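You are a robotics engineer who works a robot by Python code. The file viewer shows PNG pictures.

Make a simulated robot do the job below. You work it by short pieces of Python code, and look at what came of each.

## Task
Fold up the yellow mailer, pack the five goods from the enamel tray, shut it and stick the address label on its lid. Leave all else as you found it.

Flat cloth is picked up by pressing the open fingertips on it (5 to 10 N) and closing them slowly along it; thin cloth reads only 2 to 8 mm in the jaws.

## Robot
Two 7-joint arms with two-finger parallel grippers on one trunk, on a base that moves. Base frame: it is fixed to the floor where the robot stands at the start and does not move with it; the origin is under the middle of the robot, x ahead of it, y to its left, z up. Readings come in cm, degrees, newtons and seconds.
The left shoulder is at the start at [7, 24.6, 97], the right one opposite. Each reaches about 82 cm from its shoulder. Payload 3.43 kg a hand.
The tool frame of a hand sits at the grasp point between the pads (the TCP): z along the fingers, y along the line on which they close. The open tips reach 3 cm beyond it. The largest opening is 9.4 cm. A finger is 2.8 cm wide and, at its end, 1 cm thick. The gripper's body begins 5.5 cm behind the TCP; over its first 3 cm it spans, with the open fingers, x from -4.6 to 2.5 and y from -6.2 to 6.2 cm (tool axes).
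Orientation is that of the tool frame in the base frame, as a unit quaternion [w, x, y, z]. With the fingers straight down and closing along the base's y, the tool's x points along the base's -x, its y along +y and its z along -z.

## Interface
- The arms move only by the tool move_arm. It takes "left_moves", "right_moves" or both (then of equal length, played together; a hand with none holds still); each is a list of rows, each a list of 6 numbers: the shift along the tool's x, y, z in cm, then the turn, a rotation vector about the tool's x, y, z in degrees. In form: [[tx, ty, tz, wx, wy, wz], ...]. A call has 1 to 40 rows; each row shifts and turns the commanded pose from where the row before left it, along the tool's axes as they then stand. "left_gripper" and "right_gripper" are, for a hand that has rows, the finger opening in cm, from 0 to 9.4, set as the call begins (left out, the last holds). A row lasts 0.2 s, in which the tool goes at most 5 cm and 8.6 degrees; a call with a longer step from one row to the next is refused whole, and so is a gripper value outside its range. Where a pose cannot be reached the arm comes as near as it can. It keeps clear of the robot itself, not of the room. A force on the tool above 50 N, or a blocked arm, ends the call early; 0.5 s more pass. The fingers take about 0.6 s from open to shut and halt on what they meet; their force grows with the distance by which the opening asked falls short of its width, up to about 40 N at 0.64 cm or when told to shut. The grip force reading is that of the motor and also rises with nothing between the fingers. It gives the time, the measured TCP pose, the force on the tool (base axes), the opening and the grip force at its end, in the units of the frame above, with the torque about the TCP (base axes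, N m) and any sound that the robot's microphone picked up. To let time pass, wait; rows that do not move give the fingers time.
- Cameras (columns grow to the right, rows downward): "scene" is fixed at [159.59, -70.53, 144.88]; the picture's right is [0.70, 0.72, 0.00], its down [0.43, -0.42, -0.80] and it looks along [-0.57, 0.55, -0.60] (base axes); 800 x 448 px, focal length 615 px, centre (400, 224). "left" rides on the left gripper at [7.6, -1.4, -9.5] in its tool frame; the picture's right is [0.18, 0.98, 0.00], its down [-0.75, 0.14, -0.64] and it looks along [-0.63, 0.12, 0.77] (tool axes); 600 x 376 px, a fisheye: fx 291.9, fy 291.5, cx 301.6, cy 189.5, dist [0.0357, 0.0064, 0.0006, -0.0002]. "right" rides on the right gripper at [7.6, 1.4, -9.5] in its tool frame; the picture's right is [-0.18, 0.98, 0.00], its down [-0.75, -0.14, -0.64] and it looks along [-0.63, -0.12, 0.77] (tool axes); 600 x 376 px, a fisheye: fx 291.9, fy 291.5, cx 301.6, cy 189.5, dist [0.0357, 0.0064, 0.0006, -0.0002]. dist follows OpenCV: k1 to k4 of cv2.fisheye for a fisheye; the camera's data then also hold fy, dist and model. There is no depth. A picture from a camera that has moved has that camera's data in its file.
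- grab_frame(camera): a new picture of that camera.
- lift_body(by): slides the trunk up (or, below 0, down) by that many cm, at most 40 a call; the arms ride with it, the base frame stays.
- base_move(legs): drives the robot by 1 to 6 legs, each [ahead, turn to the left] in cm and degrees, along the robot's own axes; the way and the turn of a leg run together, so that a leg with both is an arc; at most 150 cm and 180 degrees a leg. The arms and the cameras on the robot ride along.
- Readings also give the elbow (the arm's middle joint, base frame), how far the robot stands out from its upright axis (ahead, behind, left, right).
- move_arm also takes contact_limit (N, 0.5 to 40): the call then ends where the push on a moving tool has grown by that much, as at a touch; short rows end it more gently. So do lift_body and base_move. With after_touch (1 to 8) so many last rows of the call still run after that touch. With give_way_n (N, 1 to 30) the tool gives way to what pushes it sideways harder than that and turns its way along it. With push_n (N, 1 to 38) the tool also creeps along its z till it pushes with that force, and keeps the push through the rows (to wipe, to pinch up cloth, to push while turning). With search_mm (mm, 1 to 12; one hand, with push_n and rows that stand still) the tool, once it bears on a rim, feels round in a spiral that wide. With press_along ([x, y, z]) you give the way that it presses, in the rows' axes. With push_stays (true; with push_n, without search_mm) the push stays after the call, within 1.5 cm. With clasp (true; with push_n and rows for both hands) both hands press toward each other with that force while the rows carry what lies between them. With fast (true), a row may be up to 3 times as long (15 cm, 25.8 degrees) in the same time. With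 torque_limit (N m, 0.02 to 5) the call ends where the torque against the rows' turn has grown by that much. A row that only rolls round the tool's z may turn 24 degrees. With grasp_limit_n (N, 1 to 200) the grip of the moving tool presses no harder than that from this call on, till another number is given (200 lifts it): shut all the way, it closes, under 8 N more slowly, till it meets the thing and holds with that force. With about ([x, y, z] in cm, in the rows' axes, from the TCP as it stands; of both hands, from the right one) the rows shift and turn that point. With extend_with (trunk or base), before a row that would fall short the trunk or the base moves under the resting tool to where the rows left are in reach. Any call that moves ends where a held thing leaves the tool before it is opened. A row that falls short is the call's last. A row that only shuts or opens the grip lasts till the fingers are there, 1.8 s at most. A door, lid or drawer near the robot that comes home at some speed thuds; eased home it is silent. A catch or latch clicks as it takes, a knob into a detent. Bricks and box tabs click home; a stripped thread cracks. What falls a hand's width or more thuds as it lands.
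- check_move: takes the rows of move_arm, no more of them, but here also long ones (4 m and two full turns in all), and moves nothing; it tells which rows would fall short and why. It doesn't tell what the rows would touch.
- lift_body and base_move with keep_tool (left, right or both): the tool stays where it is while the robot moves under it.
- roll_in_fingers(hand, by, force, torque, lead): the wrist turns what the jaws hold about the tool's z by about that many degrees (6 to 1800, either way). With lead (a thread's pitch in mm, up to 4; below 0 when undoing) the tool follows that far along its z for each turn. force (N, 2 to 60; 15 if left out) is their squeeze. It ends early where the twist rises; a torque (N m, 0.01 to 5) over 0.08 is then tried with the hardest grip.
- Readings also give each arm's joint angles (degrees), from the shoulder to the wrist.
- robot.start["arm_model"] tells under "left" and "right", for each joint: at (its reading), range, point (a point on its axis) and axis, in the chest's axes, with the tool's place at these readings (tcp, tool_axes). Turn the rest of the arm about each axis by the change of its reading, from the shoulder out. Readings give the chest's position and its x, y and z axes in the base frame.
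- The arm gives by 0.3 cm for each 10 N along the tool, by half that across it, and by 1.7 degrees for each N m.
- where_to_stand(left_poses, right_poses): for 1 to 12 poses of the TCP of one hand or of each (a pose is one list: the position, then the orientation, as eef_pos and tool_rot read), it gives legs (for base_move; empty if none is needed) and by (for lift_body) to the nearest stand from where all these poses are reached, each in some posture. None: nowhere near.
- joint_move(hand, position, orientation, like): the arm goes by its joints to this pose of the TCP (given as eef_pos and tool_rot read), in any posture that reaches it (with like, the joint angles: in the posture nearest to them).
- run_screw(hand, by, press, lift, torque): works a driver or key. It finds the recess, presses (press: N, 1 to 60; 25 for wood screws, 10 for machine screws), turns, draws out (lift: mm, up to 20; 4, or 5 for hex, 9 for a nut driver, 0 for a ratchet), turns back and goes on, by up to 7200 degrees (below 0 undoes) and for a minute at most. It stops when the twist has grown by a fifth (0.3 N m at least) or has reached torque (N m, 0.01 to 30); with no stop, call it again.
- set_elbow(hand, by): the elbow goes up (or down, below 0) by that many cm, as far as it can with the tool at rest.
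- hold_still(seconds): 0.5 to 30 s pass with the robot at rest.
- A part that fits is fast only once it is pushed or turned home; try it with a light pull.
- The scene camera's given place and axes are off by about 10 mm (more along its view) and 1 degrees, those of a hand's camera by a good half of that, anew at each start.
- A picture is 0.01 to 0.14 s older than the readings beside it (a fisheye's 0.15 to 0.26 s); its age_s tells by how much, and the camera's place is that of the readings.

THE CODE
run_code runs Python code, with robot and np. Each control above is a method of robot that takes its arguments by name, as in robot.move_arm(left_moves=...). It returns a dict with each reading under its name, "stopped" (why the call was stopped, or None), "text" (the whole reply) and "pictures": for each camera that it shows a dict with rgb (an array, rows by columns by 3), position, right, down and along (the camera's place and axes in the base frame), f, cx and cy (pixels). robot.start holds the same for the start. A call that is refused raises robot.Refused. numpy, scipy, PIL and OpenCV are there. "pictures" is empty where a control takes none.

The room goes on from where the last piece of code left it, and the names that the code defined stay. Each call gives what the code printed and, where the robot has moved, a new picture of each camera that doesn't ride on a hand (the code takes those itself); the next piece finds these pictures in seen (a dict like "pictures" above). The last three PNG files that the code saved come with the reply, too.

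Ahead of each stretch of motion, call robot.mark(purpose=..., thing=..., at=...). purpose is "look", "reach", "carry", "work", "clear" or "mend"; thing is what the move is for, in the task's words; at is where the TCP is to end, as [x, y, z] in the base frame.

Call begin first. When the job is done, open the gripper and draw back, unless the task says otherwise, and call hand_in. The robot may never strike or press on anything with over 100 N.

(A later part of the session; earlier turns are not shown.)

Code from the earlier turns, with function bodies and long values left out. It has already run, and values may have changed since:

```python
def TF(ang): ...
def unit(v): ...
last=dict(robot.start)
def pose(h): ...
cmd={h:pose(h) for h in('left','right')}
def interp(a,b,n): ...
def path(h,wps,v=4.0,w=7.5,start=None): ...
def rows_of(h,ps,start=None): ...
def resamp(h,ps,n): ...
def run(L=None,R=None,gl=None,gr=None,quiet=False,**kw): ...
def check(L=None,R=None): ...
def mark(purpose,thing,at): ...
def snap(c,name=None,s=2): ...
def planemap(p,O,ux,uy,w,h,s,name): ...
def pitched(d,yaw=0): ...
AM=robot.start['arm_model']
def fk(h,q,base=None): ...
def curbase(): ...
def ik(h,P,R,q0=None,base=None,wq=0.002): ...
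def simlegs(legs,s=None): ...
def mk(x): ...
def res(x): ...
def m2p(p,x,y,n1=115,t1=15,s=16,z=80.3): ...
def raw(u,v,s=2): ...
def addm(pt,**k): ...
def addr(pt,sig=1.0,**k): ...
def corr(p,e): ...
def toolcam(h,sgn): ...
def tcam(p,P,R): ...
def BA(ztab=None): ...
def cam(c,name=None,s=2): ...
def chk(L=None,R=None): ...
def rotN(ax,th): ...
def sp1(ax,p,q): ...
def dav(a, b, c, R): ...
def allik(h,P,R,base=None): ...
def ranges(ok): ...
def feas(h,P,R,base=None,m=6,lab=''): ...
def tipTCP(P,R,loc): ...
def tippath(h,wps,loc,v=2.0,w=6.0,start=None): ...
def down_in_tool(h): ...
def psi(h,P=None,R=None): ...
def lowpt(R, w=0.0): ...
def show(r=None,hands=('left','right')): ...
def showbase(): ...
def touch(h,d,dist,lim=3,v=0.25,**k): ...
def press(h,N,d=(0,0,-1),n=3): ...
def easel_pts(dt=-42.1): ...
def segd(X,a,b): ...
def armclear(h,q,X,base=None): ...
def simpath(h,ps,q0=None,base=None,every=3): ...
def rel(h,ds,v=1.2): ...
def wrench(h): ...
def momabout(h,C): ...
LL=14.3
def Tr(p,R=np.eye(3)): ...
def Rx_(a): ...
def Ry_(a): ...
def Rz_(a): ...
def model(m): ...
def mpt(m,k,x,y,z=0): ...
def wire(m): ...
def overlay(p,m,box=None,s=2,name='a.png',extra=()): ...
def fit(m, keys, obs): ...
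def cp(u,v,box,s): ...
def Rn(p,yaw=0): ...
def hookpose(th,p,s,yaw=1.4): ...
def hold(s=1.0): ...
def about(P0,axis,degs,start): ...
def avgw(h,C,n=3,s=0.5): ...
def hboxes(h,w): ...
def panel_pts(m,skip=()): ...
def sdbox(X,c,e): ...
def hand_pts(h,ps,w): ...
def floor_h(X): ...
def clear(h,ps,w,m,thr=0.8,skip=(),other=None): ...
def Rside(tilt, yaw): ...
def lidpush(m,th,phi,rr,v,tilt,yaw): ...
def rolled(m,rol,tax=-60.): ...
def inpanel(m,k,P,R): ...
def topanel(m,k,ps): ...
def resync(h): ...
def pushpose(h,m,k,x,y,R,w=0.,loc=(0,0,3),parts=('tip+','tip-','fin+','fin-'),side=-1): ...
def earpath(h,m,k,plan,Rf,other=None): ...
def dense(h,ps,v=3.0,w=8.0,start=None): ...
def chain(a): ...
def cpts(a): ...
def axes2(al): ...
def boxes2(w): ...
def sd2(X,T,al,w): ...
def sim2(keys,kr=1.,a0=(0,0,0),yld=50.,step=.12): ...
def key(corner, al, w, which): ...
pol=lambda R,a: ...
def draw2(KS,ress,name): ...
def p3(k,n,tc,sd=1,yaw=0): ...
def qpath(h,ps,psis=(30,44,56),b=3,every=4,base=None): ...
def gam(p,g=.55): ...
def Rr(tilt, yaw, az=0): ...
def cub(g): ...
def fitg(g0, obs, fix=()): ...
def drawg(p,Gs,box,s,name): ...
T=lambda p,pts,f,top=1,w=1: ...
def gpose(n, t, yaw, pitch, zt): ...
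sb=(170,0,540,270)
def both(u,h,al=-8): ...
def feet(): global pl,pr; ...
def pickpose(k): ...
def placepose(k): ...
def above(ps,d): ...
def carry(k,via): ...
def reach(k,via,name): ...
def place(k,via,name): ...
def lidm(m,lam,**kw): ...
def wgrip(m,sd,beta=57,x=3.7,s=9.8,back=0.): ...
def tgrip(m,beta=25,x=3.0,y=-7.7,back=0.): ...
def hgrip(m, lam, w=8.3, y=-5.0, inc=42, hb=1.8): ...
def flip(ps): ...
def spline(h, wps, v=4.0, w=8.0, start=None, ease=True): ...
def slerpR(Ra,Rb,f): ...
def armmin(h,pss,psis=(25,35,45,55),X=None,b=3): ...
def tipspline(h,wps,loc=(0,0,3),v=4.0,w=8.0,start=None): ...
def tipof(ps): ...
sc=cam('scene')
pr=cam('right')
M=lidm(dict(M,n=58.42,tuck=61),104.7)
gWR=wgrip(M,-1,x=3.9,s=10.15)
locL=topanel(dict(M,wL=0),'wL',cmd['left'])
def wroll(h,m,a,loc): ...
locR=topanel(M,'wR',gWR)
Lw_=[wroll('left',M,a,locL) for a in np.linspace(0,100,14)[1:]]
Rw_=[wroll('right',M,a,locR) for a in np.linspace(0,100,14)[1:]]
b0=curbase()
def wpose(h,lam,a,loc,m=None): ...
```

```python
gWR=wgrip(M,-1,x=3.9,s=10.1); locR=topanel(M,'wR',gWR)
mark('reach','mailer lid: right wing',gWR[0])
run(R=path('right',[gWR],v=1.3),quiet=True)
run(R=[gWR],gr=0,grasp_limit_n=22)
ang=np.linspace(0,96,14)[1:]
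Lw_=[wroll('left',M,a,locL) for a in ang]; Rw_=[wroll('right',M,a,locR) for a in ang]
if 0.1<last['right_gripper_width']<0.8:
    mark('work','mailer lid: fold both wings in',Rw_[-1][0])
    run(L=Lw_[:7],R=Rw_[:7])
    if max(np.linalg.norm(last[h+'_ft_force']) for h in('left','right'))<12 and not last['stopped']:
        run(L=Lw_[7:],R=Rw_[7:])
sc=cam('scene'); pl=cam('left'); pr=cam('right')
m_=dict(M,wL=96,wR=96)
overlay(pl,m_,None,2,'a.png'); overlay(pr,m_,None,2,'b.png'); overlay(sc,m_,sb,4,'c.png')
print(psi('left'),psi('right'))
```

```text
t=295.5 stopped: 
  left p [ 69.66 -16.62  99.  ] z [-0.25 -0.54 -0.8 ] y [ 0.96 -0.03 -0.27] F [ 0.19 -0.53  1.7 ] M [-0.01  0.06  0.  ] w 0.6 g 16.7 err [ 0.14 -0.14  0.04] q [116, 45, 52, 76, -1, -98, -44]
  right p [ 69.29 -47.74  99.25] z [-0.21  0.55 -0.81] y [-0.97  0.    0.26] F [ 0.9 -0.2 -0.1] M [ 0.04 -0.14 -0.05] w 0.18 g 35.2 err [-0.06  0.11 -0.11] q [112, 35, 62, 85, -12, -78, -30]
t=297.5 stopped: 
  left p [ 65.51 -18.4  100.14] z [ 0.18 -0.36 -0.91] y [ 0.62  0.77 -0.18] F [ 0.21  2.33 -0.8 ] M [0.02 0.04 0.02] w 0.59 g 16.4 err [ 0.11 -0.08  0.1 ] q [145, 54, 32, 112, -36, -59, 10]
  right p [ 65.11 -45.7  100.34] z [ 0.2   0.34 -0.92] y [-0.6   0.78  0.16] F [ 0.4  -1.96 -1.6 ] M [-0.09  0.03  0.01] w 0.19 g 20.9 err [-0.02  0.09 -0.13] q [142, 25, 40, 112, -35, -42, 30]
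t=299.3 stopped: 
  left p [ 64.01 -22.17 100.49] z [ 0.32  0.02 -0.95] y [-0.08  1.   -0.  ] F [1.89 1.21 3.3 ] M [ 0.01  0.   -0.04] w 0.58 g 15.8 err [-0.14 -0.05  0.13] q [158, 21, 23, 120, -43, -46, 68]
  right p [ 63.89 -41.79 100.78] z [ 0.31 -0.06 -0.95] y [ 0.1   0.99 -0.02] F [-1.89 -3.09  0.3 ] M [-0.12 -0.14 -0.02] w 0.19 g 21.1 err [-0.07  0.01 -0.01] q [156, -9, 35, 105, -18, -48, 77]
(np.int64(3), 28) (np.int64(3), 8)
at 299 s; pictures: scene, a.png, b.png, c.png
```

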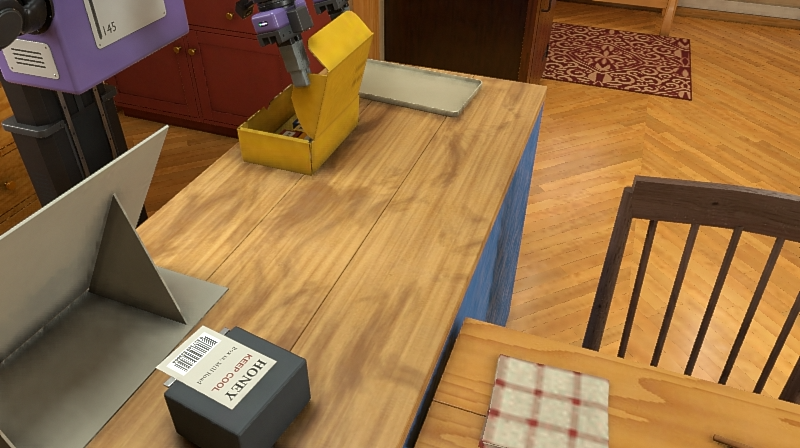

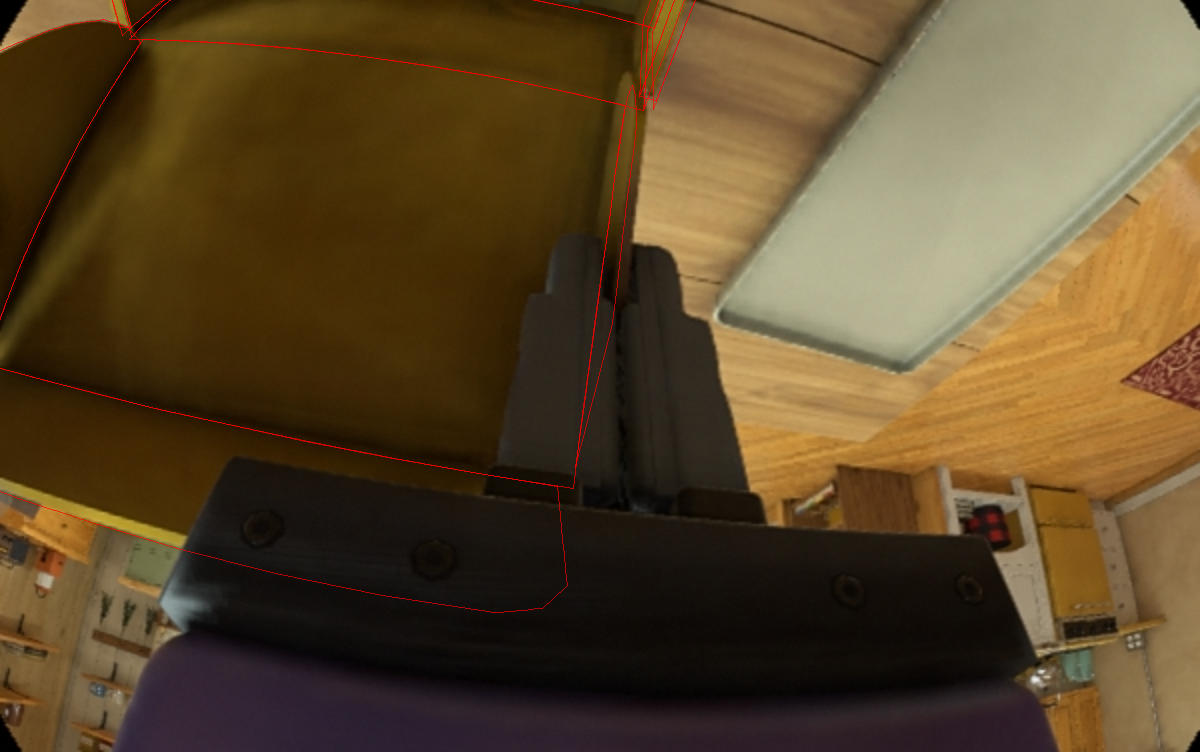

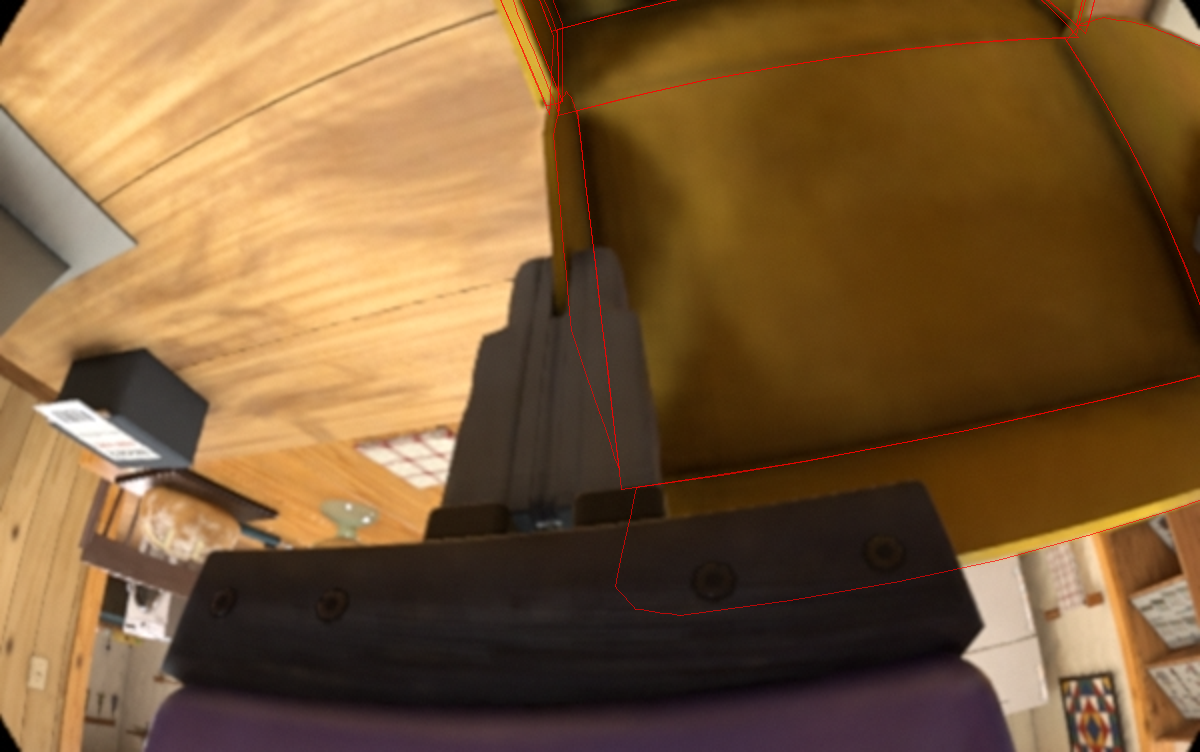

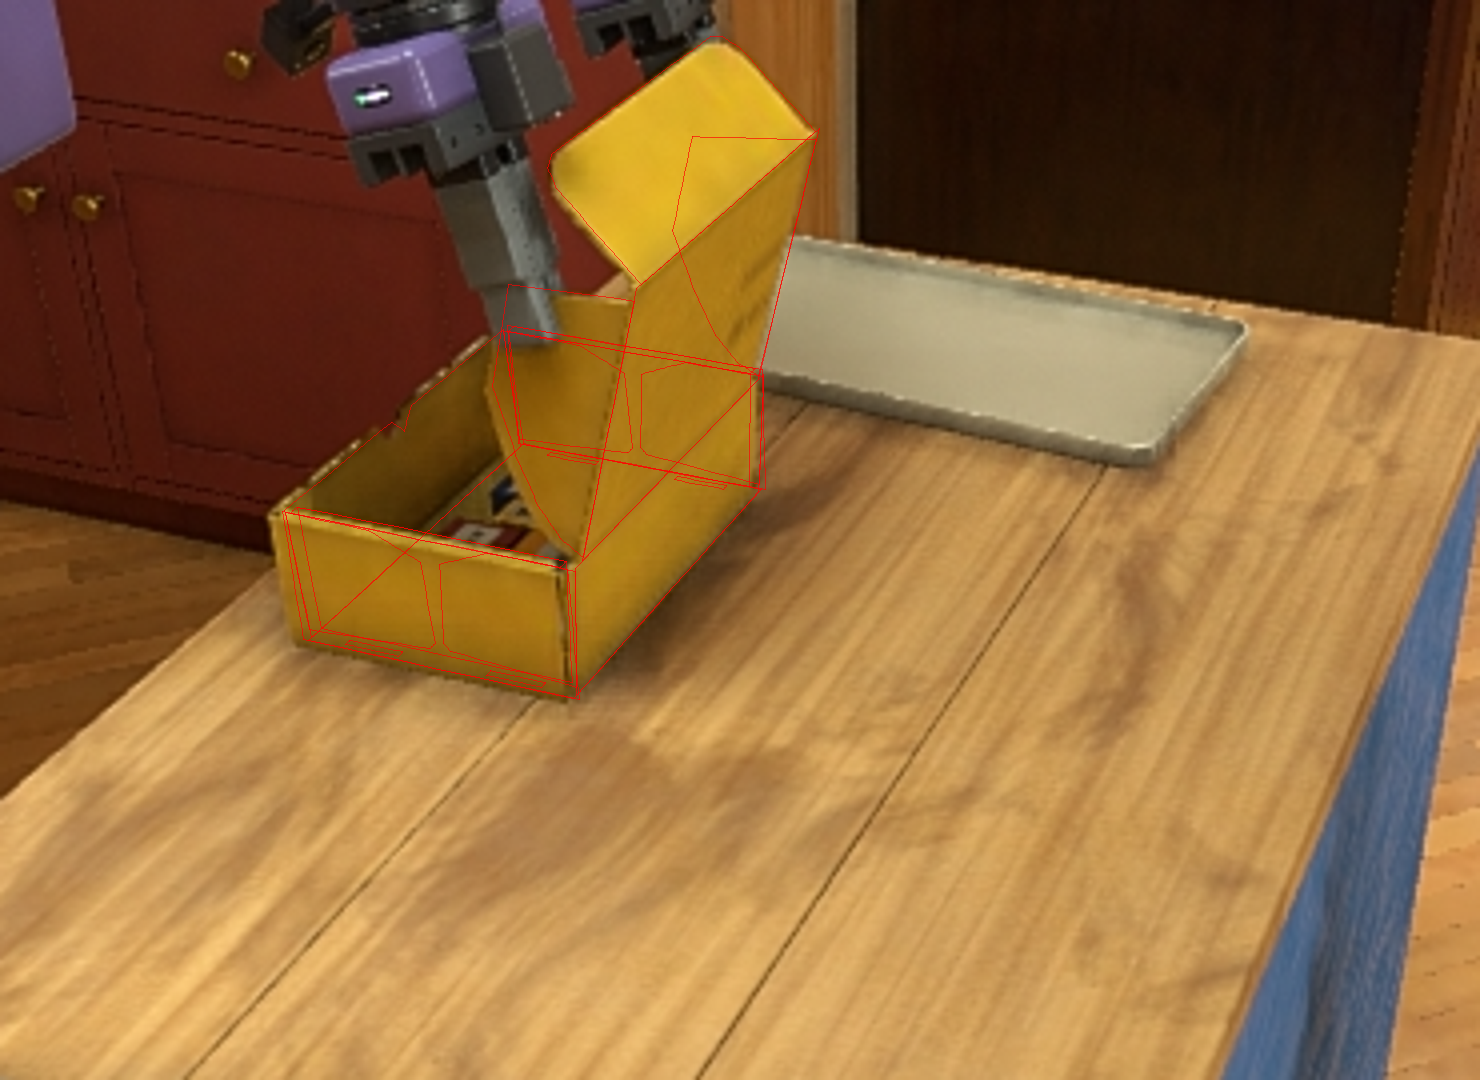

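```python
def boxstate(f,lam,a=95):
    return lidm(dict(M,n=58.42+f*(76.5-58.42),t=-32+f*6,wL=a,wR=a),lam)
def both(ms): return [inpanel(m_,'wL',*locL) for m_ in ms],[inpanel(m_,'wR',*locR) for m_ in ms]
u=np.linspace(0,1,13)[1:]; sm=u*u*(3-2*u)
ms1=[boxstate(f,104.7-f*(104.7-76),96-f) for f in sm]
L1,R1_=both(ms1)
ms2=[boxstate(1,l) for l in np.linspace(76,50,7)[1:]]
L2_,R2_=both(ms2)
print(chk(L=L1,R=R1_)); print('---'); print(chk(L=L1+L2_,R=R1_+R2_))
qpath('left',L1+L2_,psis=(10,30,60),every=3); qpath('right',R1_+R2_,psis=(10,30,60),every=3)
for m_,a,b in list(zip(ms1+ms2,L1+L2_,R1_+R2_))[::4]+[(ms2[-1],L2_[-1],R2_[-1])]:
    print(clear('left',a,.6,m_,skip=('wL',),other=('right',b,.2)),'||',clear('right',b,.2,m_,skip=('wR',)))
```

```text
every row is in reach
---
every row is in reach
0 [ 64.37 -22.01 100.34]  | [163, 4, 14, 120, -18, -33, 43] m6 | [157, 22, 23, 120, -44, -46, 69] m12 | [137, 46, 48, 120, -62, -75, 89] m33
3 [ 67.14 -20.54  99.98]  | [161, 5, 11, 119, -29, -24, 47] m8 | [156, 22, 21, 119, -57, -39, 73] m14 | [137, 47, 46, 119, -72, -69, 89] m33
6 [ 71.47 -18.31  99.09]  | [156, 5, 8, 117, -70, -11, 77] m14 | [152, 23, 18, 117, -84, -30, 89] m18 | [134, 48, 42, 117, -90, -59, 91] m35
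9 [ 75.2  -16.46  98.05]  | [150, 6, 5, 113, -141, -12, 145] m20 | [146, 24, 16, 113, -114, -26, 112] m23 | [130, 49, 41, 113, -108, -52, 96] m39
12 [ 75.37 -16.    97.11]  | [147, 7, 4, 116, -161, -24, 170] m1 | [145, 24, 14, 116, -138, -31, 136] m25 | [129, 50, 39, 116, -124, -51, 107] m40
15 [ 73.36 -15.99  94.86]  | [141, 7, 4, 123, -164, -53, -172] m0 | [139, 25, 12, 123, -160, -55, 166] m4 | [124, 53, 34, 123, -154, -59, 133] m10
17 [ 72.33 -15.98  93.13]  | [134, 7, 4, 124, -161, -74, -163] m3 | [132, 25, 12, 124, -164, -73, 178] m-5 | [117, 53, 33, 124, -168, -69, 146] m-4
0 [ 64.18 -41.68 100.76]  | [155, -8, 36, 105, -21, -49, 79] m14 | [144, 4, 46, 105, -40, -61, 97] m25 | [121, 19, 69, 105, -57, -89, 115] m41
3 [ 66.9  -40.26 100.39]  | [152, -11, 36, 102, -32, -45, 87] m12 | [141, 2, 47, 102, -50, -59, 103] m24 | [119, 16, 68, 102, -66, -87, 117] m38
6 [ 71.15 -38.1   99.47]  | [147, -15, 35, 96, -51, -42, 102] m7 | [136, -3, 46, 96, -66, -57, 113] m19 | [115, 11, 67, 96, -80, -84, 121] m33
9 [ 74.83 -36.3   98.39]  | [141, -19, 33, 90, -67, -42, 115] m3 | [131, -7, 44, 90, -79, -57, 121] m15 | [111, 6, 66, 90, -92, -82, 123] m29
12 [ 74.96 -35.86  97.42]  | [139, -21, 34, 92, -81, -45, 131] m2 | [129, -9, 44, 92, -90, -60, 133] m13 | [109, 5, 64, 92, -101, -84, 131] m28
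15 [ 72.89 -35.85  95.09]  | [136, -25, 34, 98, -100, -60, 162] m-2 | [125, -13, 43, 98, -105, -74, 158] m10 | [105, 3, 60, 98, -115, -95, 149] m22
17 [ 71.83 -35.84  93.3 ]  | [131, -29, 32, 99, -104, -73, 176] m-6 | [121, -16, 40, 99, -110, -86, 171] m0 | [102, 1, 57, 99, -122, -104, 160] m11
body|tuck:0.7 || 
 || 
 || 
 || 
 || 
 ||
at 299 s; pictures: scene
```

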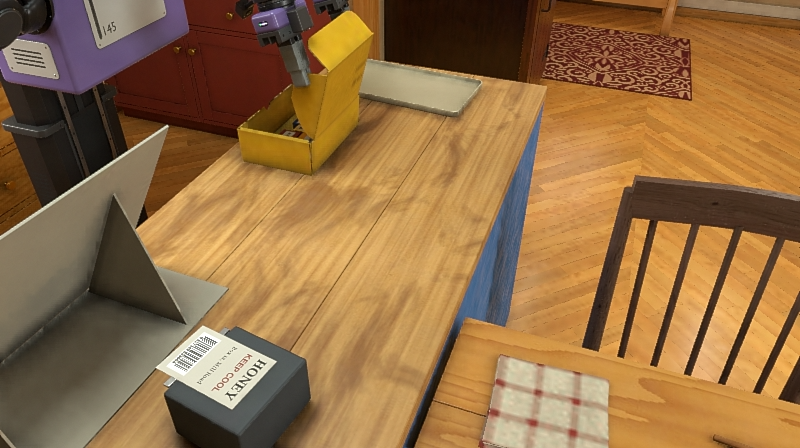

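```python
u=np.linspace(0,1,16)[1:]; g_=np.clip((u-.1)/.9,0,1); fs=g_*g_*(3-2*g_); lams=104.7-(104.7-75)*(1-(1-u)**2.2)
ms1=[dict(boxstate(f,l,96-x),z=80.2+min(.12,x)) for f,l,x in zip(fs,lams,u)]
L1,R1_=both(ms1)
c_=chk(L=L1,R=R1_); print(c_)
assert 'every row' in c_
mark('work','mailer lid: lower it with the wings held in',R1_[-1][0])
run(L=L1,R=R1_)
M=dict(ms1[-1],z=80.2)
sc=cam('scene'); pl=cam('left'); pr=cam('right')
sb=(200,0,520,230)
overlay(pl,M,None,2,'a.png'); overlay(pr,M,None,2,'b.png'); overlay(sc,M,sb,4,'c.png')
print(psi('left'),psi('right'),curbase())
```

```text
every row is in reach
t=303.6 stopped: 
  left p [ 76.   -16.05  98.03] z [ 0.75  0.01 -0.66] y [-0.05  1.   -0.03] F [-1.85 -1.12  3.6 ] M [ 0.24 -0.15 -0.01] w 0.25 g 15.6 err [ 0.04 -0.04  0.3 ] q [146, 21, 13, 114, -128, -26, 127]
  right p [ 75.45 -35.71  97.98] z [ 0.74 -0.05 -0.67] y [0.09 1.   0.03] F [ 1.17 -0.11 -1.3 ] M [-0.18  0.38  0.04] w 0.2 g 21.0 err [-0.12  0.15 -0.08] q [128, -7, 46, 89, -85, -60, 125]
(np.int64(3), 24) (np.int64(3), 32) (np.float64(16.136922002617524), np.float64(-41.35681743414789), 1.6000000000000014, np.float64(112.94))
at 304 s; pictures: scene, a.png, b.png, c.png
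```

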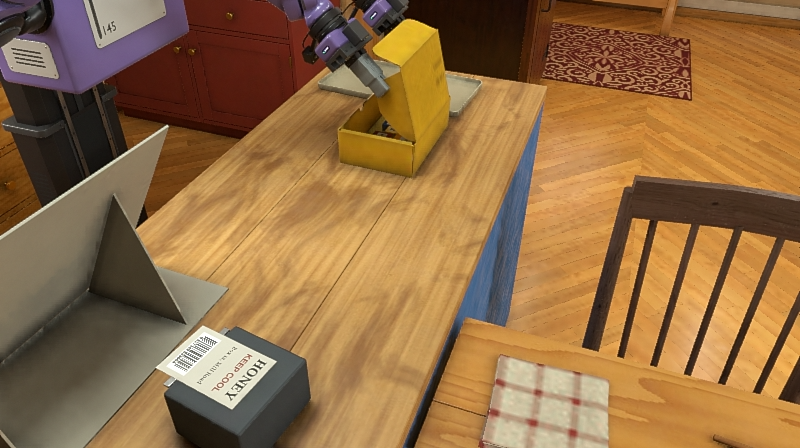

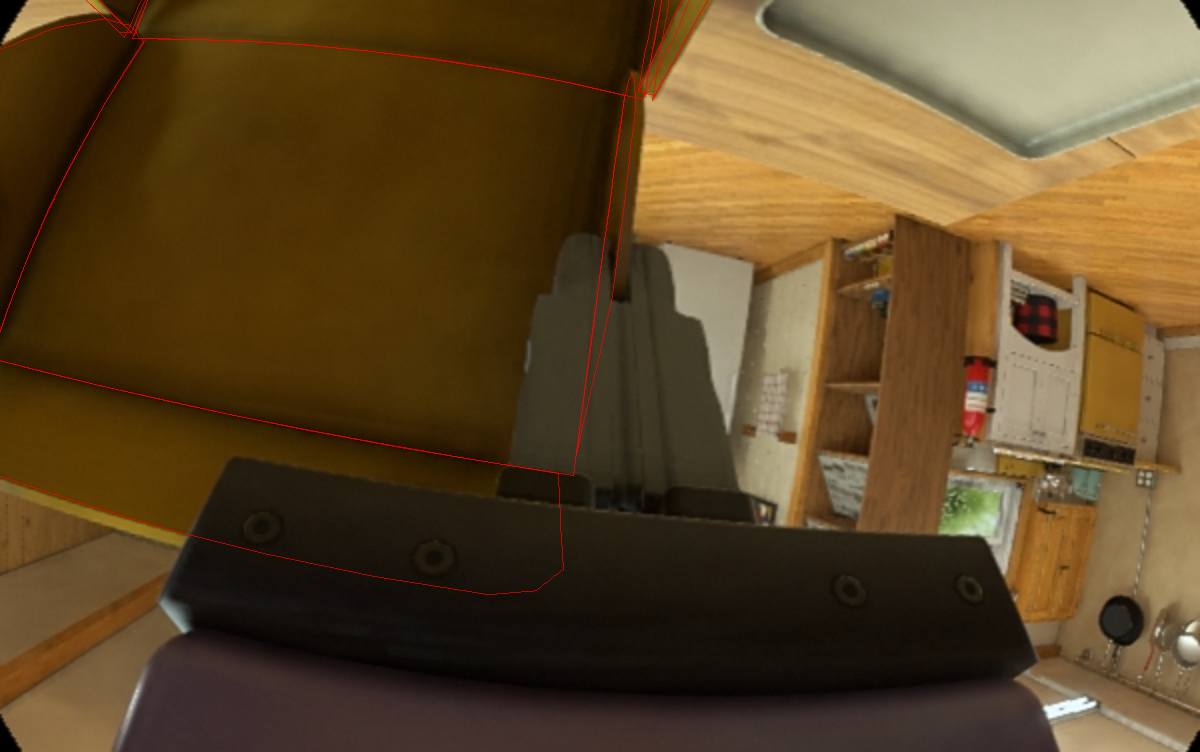

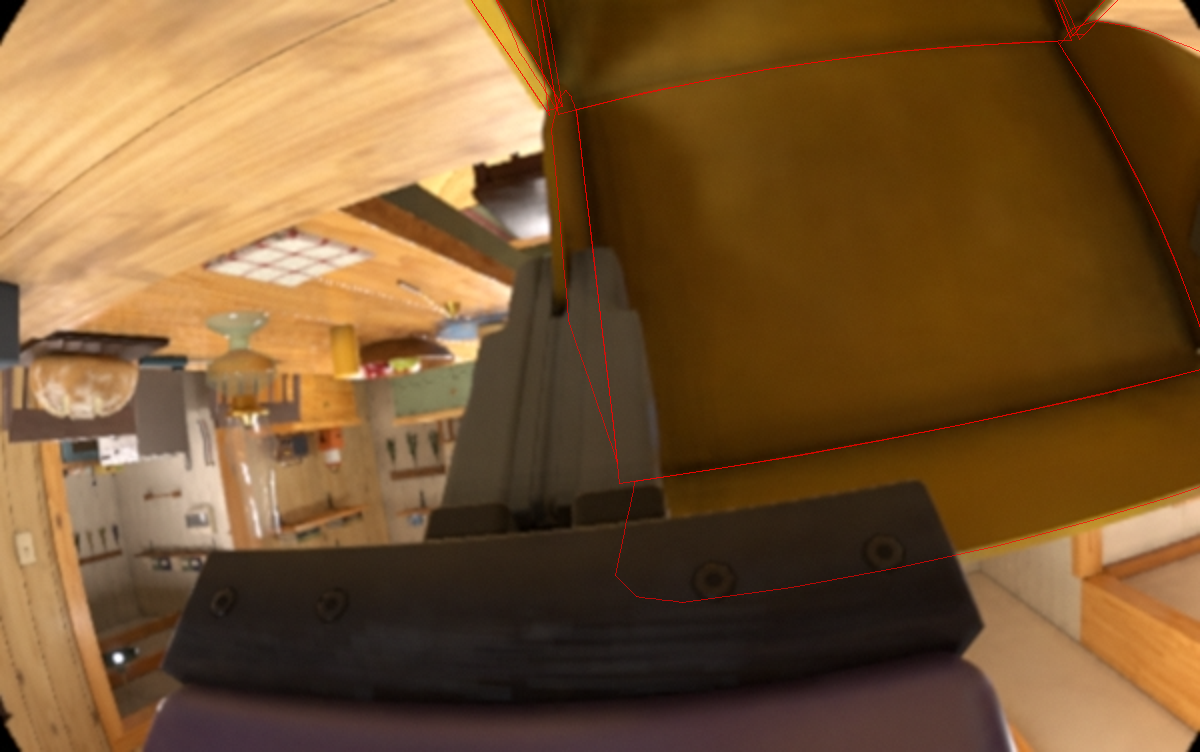

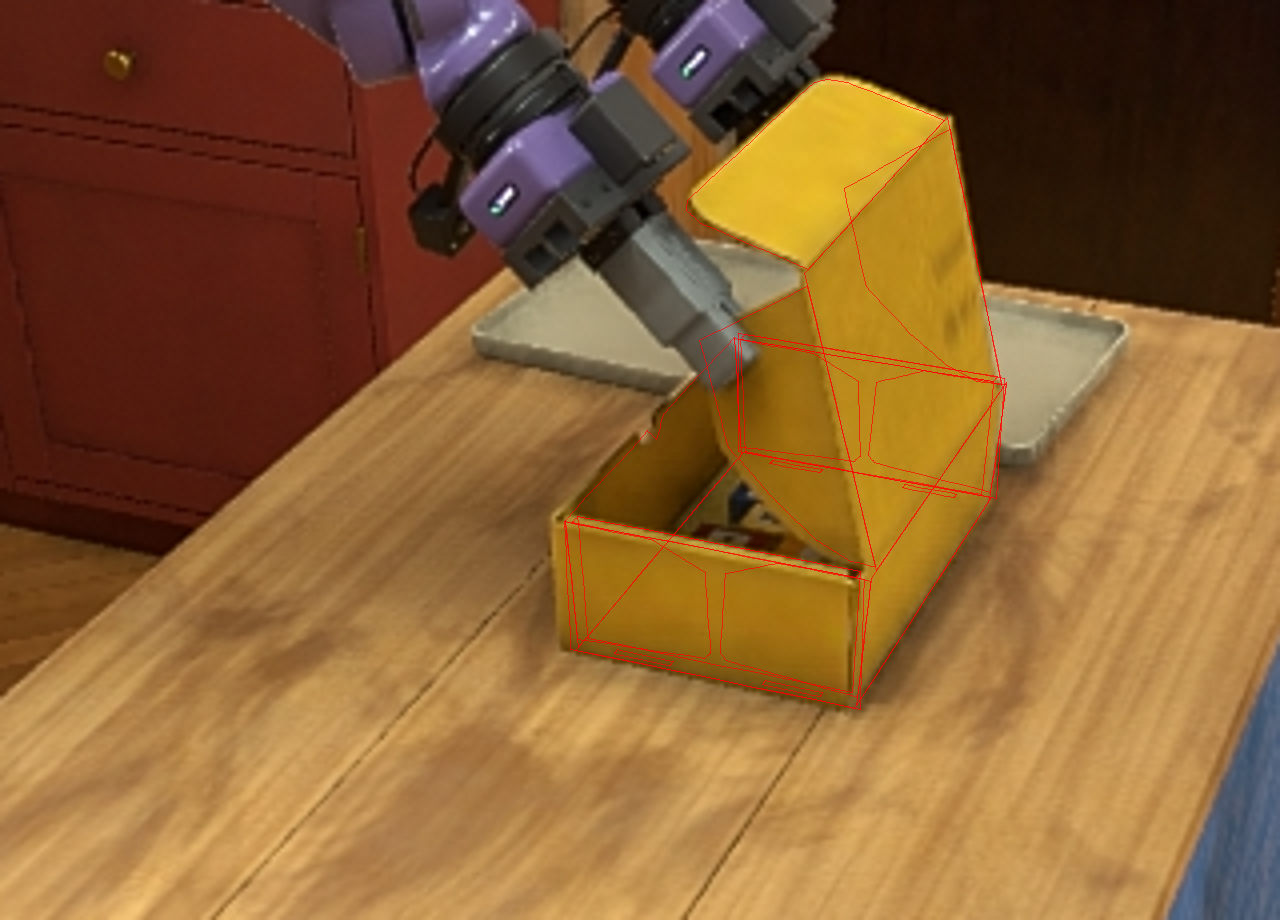

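```python
M=dict(M,n=76.3)
for lend in (54,50,46,42):
    ms2=[lidm(dict(M,n=76.5,wL=94,wR=94),l) for l in np.linspace(75,lend,8)[1:]]
    L2_,R2_=both(ms2); print(lend,chk(L=L2_,R=R2_))
```

```text
54 every row is in reach
50 every row is in reach
46 left hand would fall short: row 7 (row 7: joint 5, 7 at its end (1 is at the shoulder); short by 1.0 cm and 4.0 degrees; another posture of the arm reaches the last pose; with extend_with the robot looks for a place from which the rows are in reach)
42 left hand would fall short: row 6, 7 (row 6: joint 5, 7 at its end (1 is at the shoulder); short by 1.0 cm and 4.0 degrees; another posture of the arm reaches the last pose; with extend_with the robot looks for a place from which the rows are in reach)
at 304 s; pictures: scene
```

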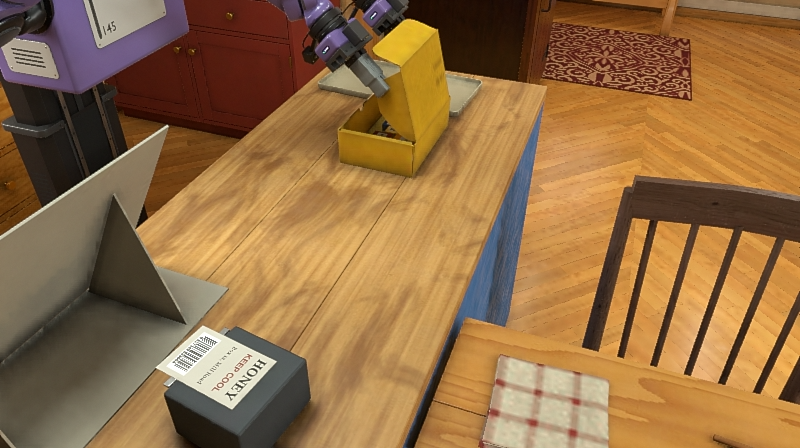

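```python
b0=curbase(); print(np.array(AM['left']['point'])[1],np.array(AM['right']['point'])[1])
def Dsw(h,ps,base):
    m=AM[h]; n,t,hd,z=base; S=TF(hd)@np.array(m['point'])[1]+[n,t,z]; return np.linalg.norm(ps[0]-ps[1][:,2]*19-S)
def lean(h,al,pit,R):  # lean outboard by al, after pitching
    return Rx_(al if h=='right' else -al)@R
for dz_ in (0,-12):
    base=(b0[0],b0[1],b0[2],b0[3]+dz_); print('trunk',dz_)
    for h,tt_ in (('left',-26),('right',-30)):
        for al in (30,50):
            for pit in (0,12,25):
                R=lean(h,al,pit,Rn(pit) if h=='right' else Rn(pit,0)@Rz_(180)); ps=(np.array([85.6,tt_,84.3])-R[:,2]*3,R)
                r=allik(h,*ps,base); print(' brace',h,al,pit,'D %.1f'%Dsw(h,ps,base),'ok' if r is not None and r[1][3].max()>8 else 'NO',clear(h,ps,0,lidm(M,50)))
```

```text
[ 6.99 24.63  0.01] [  6.99 -24.63   0.01]
trunk 0
 brace left 30 0 D 63.9 NO body|lid:-1.0 fin-|B:-0.2 fin-|lid:-0.2 tip-|B:0.4 tip-|lid:0.4
 brace left 30 12 D 59.5 ok body|lid:-2.2 fin-|lid:-1.0 fin-|B:-0.9 tip-|B:-0.1 tip-|lid:-0.1 fin+|lid:0.2 fin+|B:0.2 ring|lid:0.4
 brace left 30 25 D 55.1 ok wrist|lid:-2.5 wrist|wL:-2.4 body|lid:-2.4 wrist|tuck:-2.1 ring|lid:-1.8 fin-|lid:-1.0 brk|lid:-0.8 brk|wL:-0.8 fin+|B:-0.6 fin+|lid:-0.6 tip-|B:-0.5 fin-|B:-0.5 bump|lid:-0.3 ring|wL:-0.1 tip-|lid:-0.0 tip+|B:0.2 tip+|lid:0.2 cam|wL:0.3 ring|tuck:0.4
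 brace left 50 0 D 65.2 NO body|lid:-1.9 body|wL:-1.2 fin-|B:-0.3 fin-|lid:-0.2 tip-|B:0.4 tip-|lid:0.4 body|B:0.6
 brace left 50 12 D 60.8 ok body|lid:-2.4 fin-|B:-1.0 fin-|lid:-1.0 body|wL:-0.9 ring|wL:-0.5 ring|lid:-0.5 fin+|lid:-0.2 fin+|B:-0.2 tip-|B:-0.1 tip-|lid:0.1 body|B:0.5 wrist|lid:0.6 wrist|wL:0.6
 brace left 50 25 D 56.4 ok body|lid:-2.5 ring|wL:-1.9 ring|lid:-1.8 wrist|wL:-1.7 wrist|lid:-1.5 fin+|B:-1.0 fin+|lid:-1.0 body|wL:-0.8 bump|lid:-0.7 tip-|B:-0.5 wrist|tuck:-0.5 fin-|lid:-0.5 fin-|B:-0.4 cam|sL:-0.1 tip-|lid:0.2 tip+|B:0.2 tip+|lid:0.2 cam|eBL:0.3 body|B:0.7
 brace right 30 0 D 67.3 NO body|lid:-0.9 body|wR:-0.8 fin+|B:-0.2 fin+|lid:-0.2 tip+|B:0.4 tip+|lid:0.4
 brace right 30 12 D 63.2 NO body|lid:-2.2 body|wR:-1.5 fin+|lid:-1.0 fin+|B:-1.0 tip+|B:-0.2 tip+|lid:-0.1 fin-|lid:0.3 fin-|B:0.3
 brace right 30 25 D 59.6 ok body|lid:-2.4 wrist|lid:-1.4 ring|lid:-1.3 ring|wR:-1.3 body|wR:-1.3 wrist|tuck:-1.2 fin+|lid:-1.0 wrist|wR:-0.9 fin-|lid:-0.6 fin-|B:-0.6 tip+|B:-0.5 fin+|B:-0.5 bump|lid:-0.2 tip+|lid:-0.0 tip-|B:0.2 tip-|lid:0.2 ring|tuck:0.4
 brace right 50 0 D 66.2 NO body|lid:-1.1 body|wR:-1.0 fin+|B:-0.2 fin+|lid:-0.2 fin+|wR:0.3 tip+|B:0.4 tip+|lid:0.4
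 brace right 50 12 D 62.2 ok body|wR:-1.6 body|lid:-1.4 fin+|lid:-1.0 fin+|B:-1.0 fin+|wR:-0.6 body|pR:-0.2 fin-|B:-0.1 body|sR:-0.1 fin-|lid:-0.1 tip+|B:-0.1 body|iR:0.0 body|eBR:0.1 tip+|lid:0.1 fin-|wR:0.2 fin+|pR:0.5 fin+|iR:0.5 fin-|pR:0.6 fin-|iR:0.7
 brace right 50 25 D 58.5 ok body|wR:-2.2 body|lid:-1.6 fin-|lid:-1.0 fin-|B:-1.0 body|pR:-0.7 body|iR:-0.7 bump|lid:-0.6 fin-|wR:-0.6 fin+|lid:-0.5 tip+|B:-0.5 fin+|B:-0.5 fin+|wR:-0.3 bump|wR:-0.3 body|eBR:-0.1 ring|wR:-0.1 body|sR:-0.1 tip+|lid:0.2 ring|lid:0.2 tip-|B:0.2 tip-|lid:0.3 fin+|pR:0.5 fin-|pR:0.5 fin+|iR:0.5 fin-|iR:0.5
trunk -12
 brace left 30 0 D 63.2 NO body|lid:-1.0 fin-|B:-0.2 fin-|lid:-0.2 tip-|B:0.4 tip-|lid:0.4
 brace left 30 12 D 58.6 ok body|lid:-2.2 fin-|lid:-1.0 fin-|B:-0.9 tip-|B:-0.1 tip-|lid:-0.1 fin+|lid:0.2 fin+|B:0.2 ring|lid:0.4
 brace left 30 25 D 53.9 ok wrist|lid:-2.5 wrist|wL:-2.4 body|lid:-2.4 wrist|tuck:-2.1 ring|lid:-1.8 fin-|lid:-1.0 brk|lid:-0.8 brk|wL:-0.8 fin+|B:-0.6 fin+|lid:-0.6 tip-|B:-0.5 fin-|B:-0.5 bump|lid:-0.3 ring|wL:-0.1 tip-|lid:-0.0 tip+|B:0.2 tip+|lid:0.2 cam|wL:0.3 ring|tuck:0.4
 brace left 50 0 D 63.6 NO body|lid:-1.9 body|wL:-1.2 fin-|B:-0.3 fin-|lid:-0.2 tip-|B:0.4 tip-|lid:0.4 body|B:0.6
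 brace left 50 12 D 59.1 ok body|lid:-2.4 fin-|B:-1.0 fin-|lid:-1.0 body|wL:-0.9 ring|wL:-0.5 ring|lid:-0.5 fin+|lid:-0.2 fin+|B:-0.2 tip-|B:-0.1 tip-|lid:0.1 body|B:0.5 wrist|lid:0.6 wrist|wL:0.6
 brace left 50 25 D 54.3 ok body|lid:-2.5 ring|wL:-1.9 ring|lid:-1.8 wrist|wL:-1.7 wrist|lid:-1.5 fin+|B:-1.0 fin+|lid:-1.0 body|wL:-0.8 bump|lid:-0.7 tip-|B:-0.5 wrist|tuck:-0.5 fin-|lid:-0.5 fin-|B:-0.4 cam|sL:-0.1 tip-|lid:0.2 tip+|B:0.2 tip+|lid:0.2 cam|eBL:0.3 body|B:0.7
 brace right 30 0 D 66.6 NO body|lid:-0.9 body|wR:-0.8 fin+|B:-0.2 fin+|lid:-0.2 tip+|B:0.4 tip+|lid:0.4
 brace right 30 12 D 62.5 ok body|lid:-2.2 body|wR:-1.5 fin+|lid:-1.0 fin+|B:-1.0 tip+|B:-0.2 tip+|lid:-0.1 fin-|lid:0.3 fin-|B:0.3
 brace right 30 25 D 58.5 ok body|lid:-2.4 wrist|lid:-1.4 ring|lid:-1.3 ring|wR:-1.3 body|wR:-1.3 wrist|tuck:-1.2 fin+|lid:-1.0 wrist|wR:-0.9 fin-|lid:-0.6 fin-|B:-0.6 tip+|B:-0.5 fin+|B:-0.5 bump|lid:-0.2 tip+|lid:-0.0 tip-|B:0.2 tip-|lid:0.2 ring|tuck:0.4
 brace right 50 0 D 64.7 NO body|lid:-1.1 body|wR:-1.0 fin+|B:-0.2 fin+|lid:-0.2 fin+|wR:0.3 tip+|B:0.4 tip+|lid:0.4
 brace right 50 12 D 60.4 ok body|wR:-1.6 body|lid:-1.4 fin+|lid:-1.0 fin+|B:-1.0 fin+|wR:-0.6 body|pR:-0.2 fin-|B:-0.1 body|sR:-0.1 fin-|lid:-0.1 tip+|B:-0.1 body|iR:0.0 body|eBR:0.1 tip+|lid:0.1 fin-|wR:0.2 fin+|pR:0.5 fin+|iR:0.5 fin-|pR:0.6 fin-|iR:0.7
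 brace right 50 25 D 56.5 ok body|wR:-2.2 body|lid:-1.6 fin-|lid:-1.0 fin-|B:-1.0 body|pR:-0.7 body|iR:-0.7 bump|lid:-0.6 fin-|wR:-0.6 fin+|lid:-0.5 tip+|B:-0.5 fin+|B:-0.5 fin+|wR:-0.3 bump|wR:-0.3 body|eBR:-0.1 ring|wR:-0.1 body|sR:-0.1 tip+|lid:0.2 ring|lid:0.2 tip-|B:0.2 tip-|lid:0.3 fin+|pR:0.5 fin-|pR:0.5 fin+|iR:0.5 fin-|iR:0.5
at 304 s; pictures: none, as the robot has not moved
```

```python
def vgrip(m,d=4.3,e=6.3,y=2.0,up=0.,w=None):
    # left hand astride the tuck crease; pad tip edges touch the outer faces. returns pose, opening
    A=mpt(m,'tuck',d,y,-.2); Bp=mpt(m,'lid',LL-e,y,-.2); yy=unit(Bp-A); xx=model(m)['lid'][0][:3,1]; R=np.stack([xx,yy,np.cross(xx,yy)],1)
    return ((A+Bp)/2-R[:,2]*(3+up),R),np.linalg.norm(Bp-A)
Mb=dict(M,n=76.5)
for lam,th_ in ((44,61),(42,80),(40,102),(27,102),(18,100)):
    m_=lidm(Mb,lam,tuck=th_,wL=87,wR=88); ps,w_=vgrip(m_)
    print(lam,th_,ps[0],'pitch %.0f'%np.degrees(np.arcsin(ps[1][0,2])),'w %.2f'%w_,'D %.1f'%Dsw('left',ps,b0),'tucktip',mpt(m_,'tuck',6.45,0)[[0,2]],clear('left',ps,w_,m_))
print('front wall top',mpt(Mb,'F',6.95,3))
ms2=[lidm(dict(Mb,wL=a,wR=a),l) for l,a in zip(np.linspace(75,53,7)[1:],np.linspace(95,92,7)[1:])]
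L2_,R2_=both(ms2)
m53=dict(ms2[-1],wL=86); gl_=L2_[-1]
ms3=[lidm(dict(Mb,wL=86,wR=a),l) for l,a in zip(np.linspace(53,44,5)[1:],np.linspace(92,90,5)[1:])]
R3_=both(ms3)[1]; m44=ms3[-1]
Tl=tipof(gl_); zl=gl_[1][:,2]; vg,wv=vgrip(m44); vpre=vgrip(m44,up=4.5)[0]
Rmid=pitched(25,0)
Lout=tipspline('left',[(Tl-zl*.4,gl_[1],.4),(Tl-zl*4.4,gl_[1],1.6),(Tl-zl*5+[0,4,2],pitched(56)),([69,-11.5,101],pitched(30,-10))],start=gl_)
Lover=tipspline('left',[([71,-15,102.5],pitched(8,-45)),(tipof(vpre),vpre[1])],start=Lout[-1])
for i,ps in enumerate(Lout): print('o',i,tipof(ps),clear('left',ps,2.5,m53,other=('right',R2_[-1],.2)))
for i,ps in enumerate(Lover): print('v',i,tipof(ps),clear('left',ps,9.4,m44,other=('right',R3_[-1],.2)))
print(len(L2_+Lout+Lover)); print(chk(L=L2_+Lout+Lover+[vg])); print(chk(R=R2_+R3_))
```

```text
44 61 [ 75.2  -23.99  97.29] pitch -20 w 9.39 D 59.7 tucktip [67.76 95.23] tip+|lid:-0.0 tip-|tuck:0.1
42 80 [ 74.81 -23.99  96.42] pitch -11 w 8.48 D 56.4 tucktip [68.51 92.78] tip+|lid:-0.0 tip-|tuck:0.1
40 102 [ 74.74 -23.99  95.57] pitch -2 w 7.15 D 53.4 tucktip [70.24 90.68] tip+|lid:-0.0 tip-|tuck:0.1
27 102 [ 73.09 -23.98  93.22] pitch 11 w 7.15 D 47.5 tucktip [69.81 87.44] tip+|lid:0.0 tip-|tuck:0.1
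18 100 [ 72.24 -23.98  91.43] pitch 20 w 7.28 D 44.1 tucktip [69.72 85.21] tip-|F:-0.1 tip+|lid:-0.0 tip-|tuck:0.1
front wall top [ 68.89 -28.96  87.14]
o 0 [ 75.12 -15.76  92.85] fin+|wL:0.5 tip+|wL:0.6
o 1 [ 73.81 -15.74  93.19] tip+|wL:0.6
o 2 [ 71.98 -15.71  93.78] 
o 3 [ 71.18 -15.18  94.58] fin-|tuck:0.7
o 4 [ 70.91 -12.23  95.87] 
o 5 [ 70.55 -11.61  97.14] 
o 6 [ 70.1  -11.55  98.41] 
o 7 [ 69.58 -11.51  99.69] 
o 8 [ 69.  -11.5 101. ] 
v 0 [ 69.26 -11.91 101.57] 
v 1 [ 69.58 -12.46 101.99] 
v 2 [ 69.95 -13.12 102.27] 
v 3 [ 70.37 -13.87 102.43] 
v 4 [ 70.83 -14.69 102.5 ] 
v 5 [ 71.33 -15.6  102.46] 
v 6 [ 71.9  -16.66 102.24] 
v 7 [ 72.54 -17.87 101.84] 
v 8 [ 73.25 -19.22 101.27] 
v 9 [ 74.02 -20.7  100.55] 
v 10 [ 74.84 -22.3   99.69] 
v 11 [ 75.71 -24.    98.7 ] 
27
every row is in reach
every row is in reach
at 304 s; pictures: scene
```

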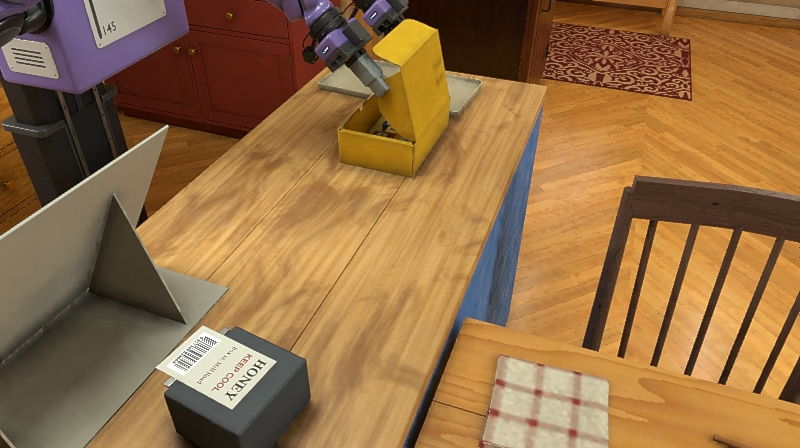

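```python
mark('work','mailer lid: lower it with the wings held in',R2_[-1][0])
run(L=L2_,R=R2_)
M=dict(ms2[-1])
sc=cam('scene'); pl=cam('left'); pr=cam('right')
overlay(pl,M,None,2,'a.png'); overlay(pr,M,None,2,'b.png'); overlay(sc,M,sb,4,'c.png')
print(psi('left'),psi('right'),curbase())
```

```text
t=307.9 stopped: 
  left p [ 72.59 -15.71  93.93] z [ 0.94 -0.02 -0.33] y [ 0.02  1.   -0.02] F [ 0.13 -3.49  3.3 ] M [ 0.24 -0.19 -0.12] w 0.25 g 15.7 err [-0.07 -0.01  0.19] q [23, 60, 139, 125, -165, -60, 85]
  right p [ 72.11 -36.01  93.92] z [ 0.94 -0.03 -0.33] y [0.04 1.   0.03] F [-0.69  0.65  1.5 ] M [-0.19 -0.28 -0.03] w 0.2 g 20.8 err [-0.04  0.12 -0.01] q [123, -15, 41, 100, -111, -81, 166]
(np.int64(3), 112) (np.int64(3), 28) (np.float64(16.246562933668944), np.float64(-41.264736674821215), 1.6000000000000014, np.float64(113.02))
at 308 s; pictures: scene, a.png, b.png, c.png
```

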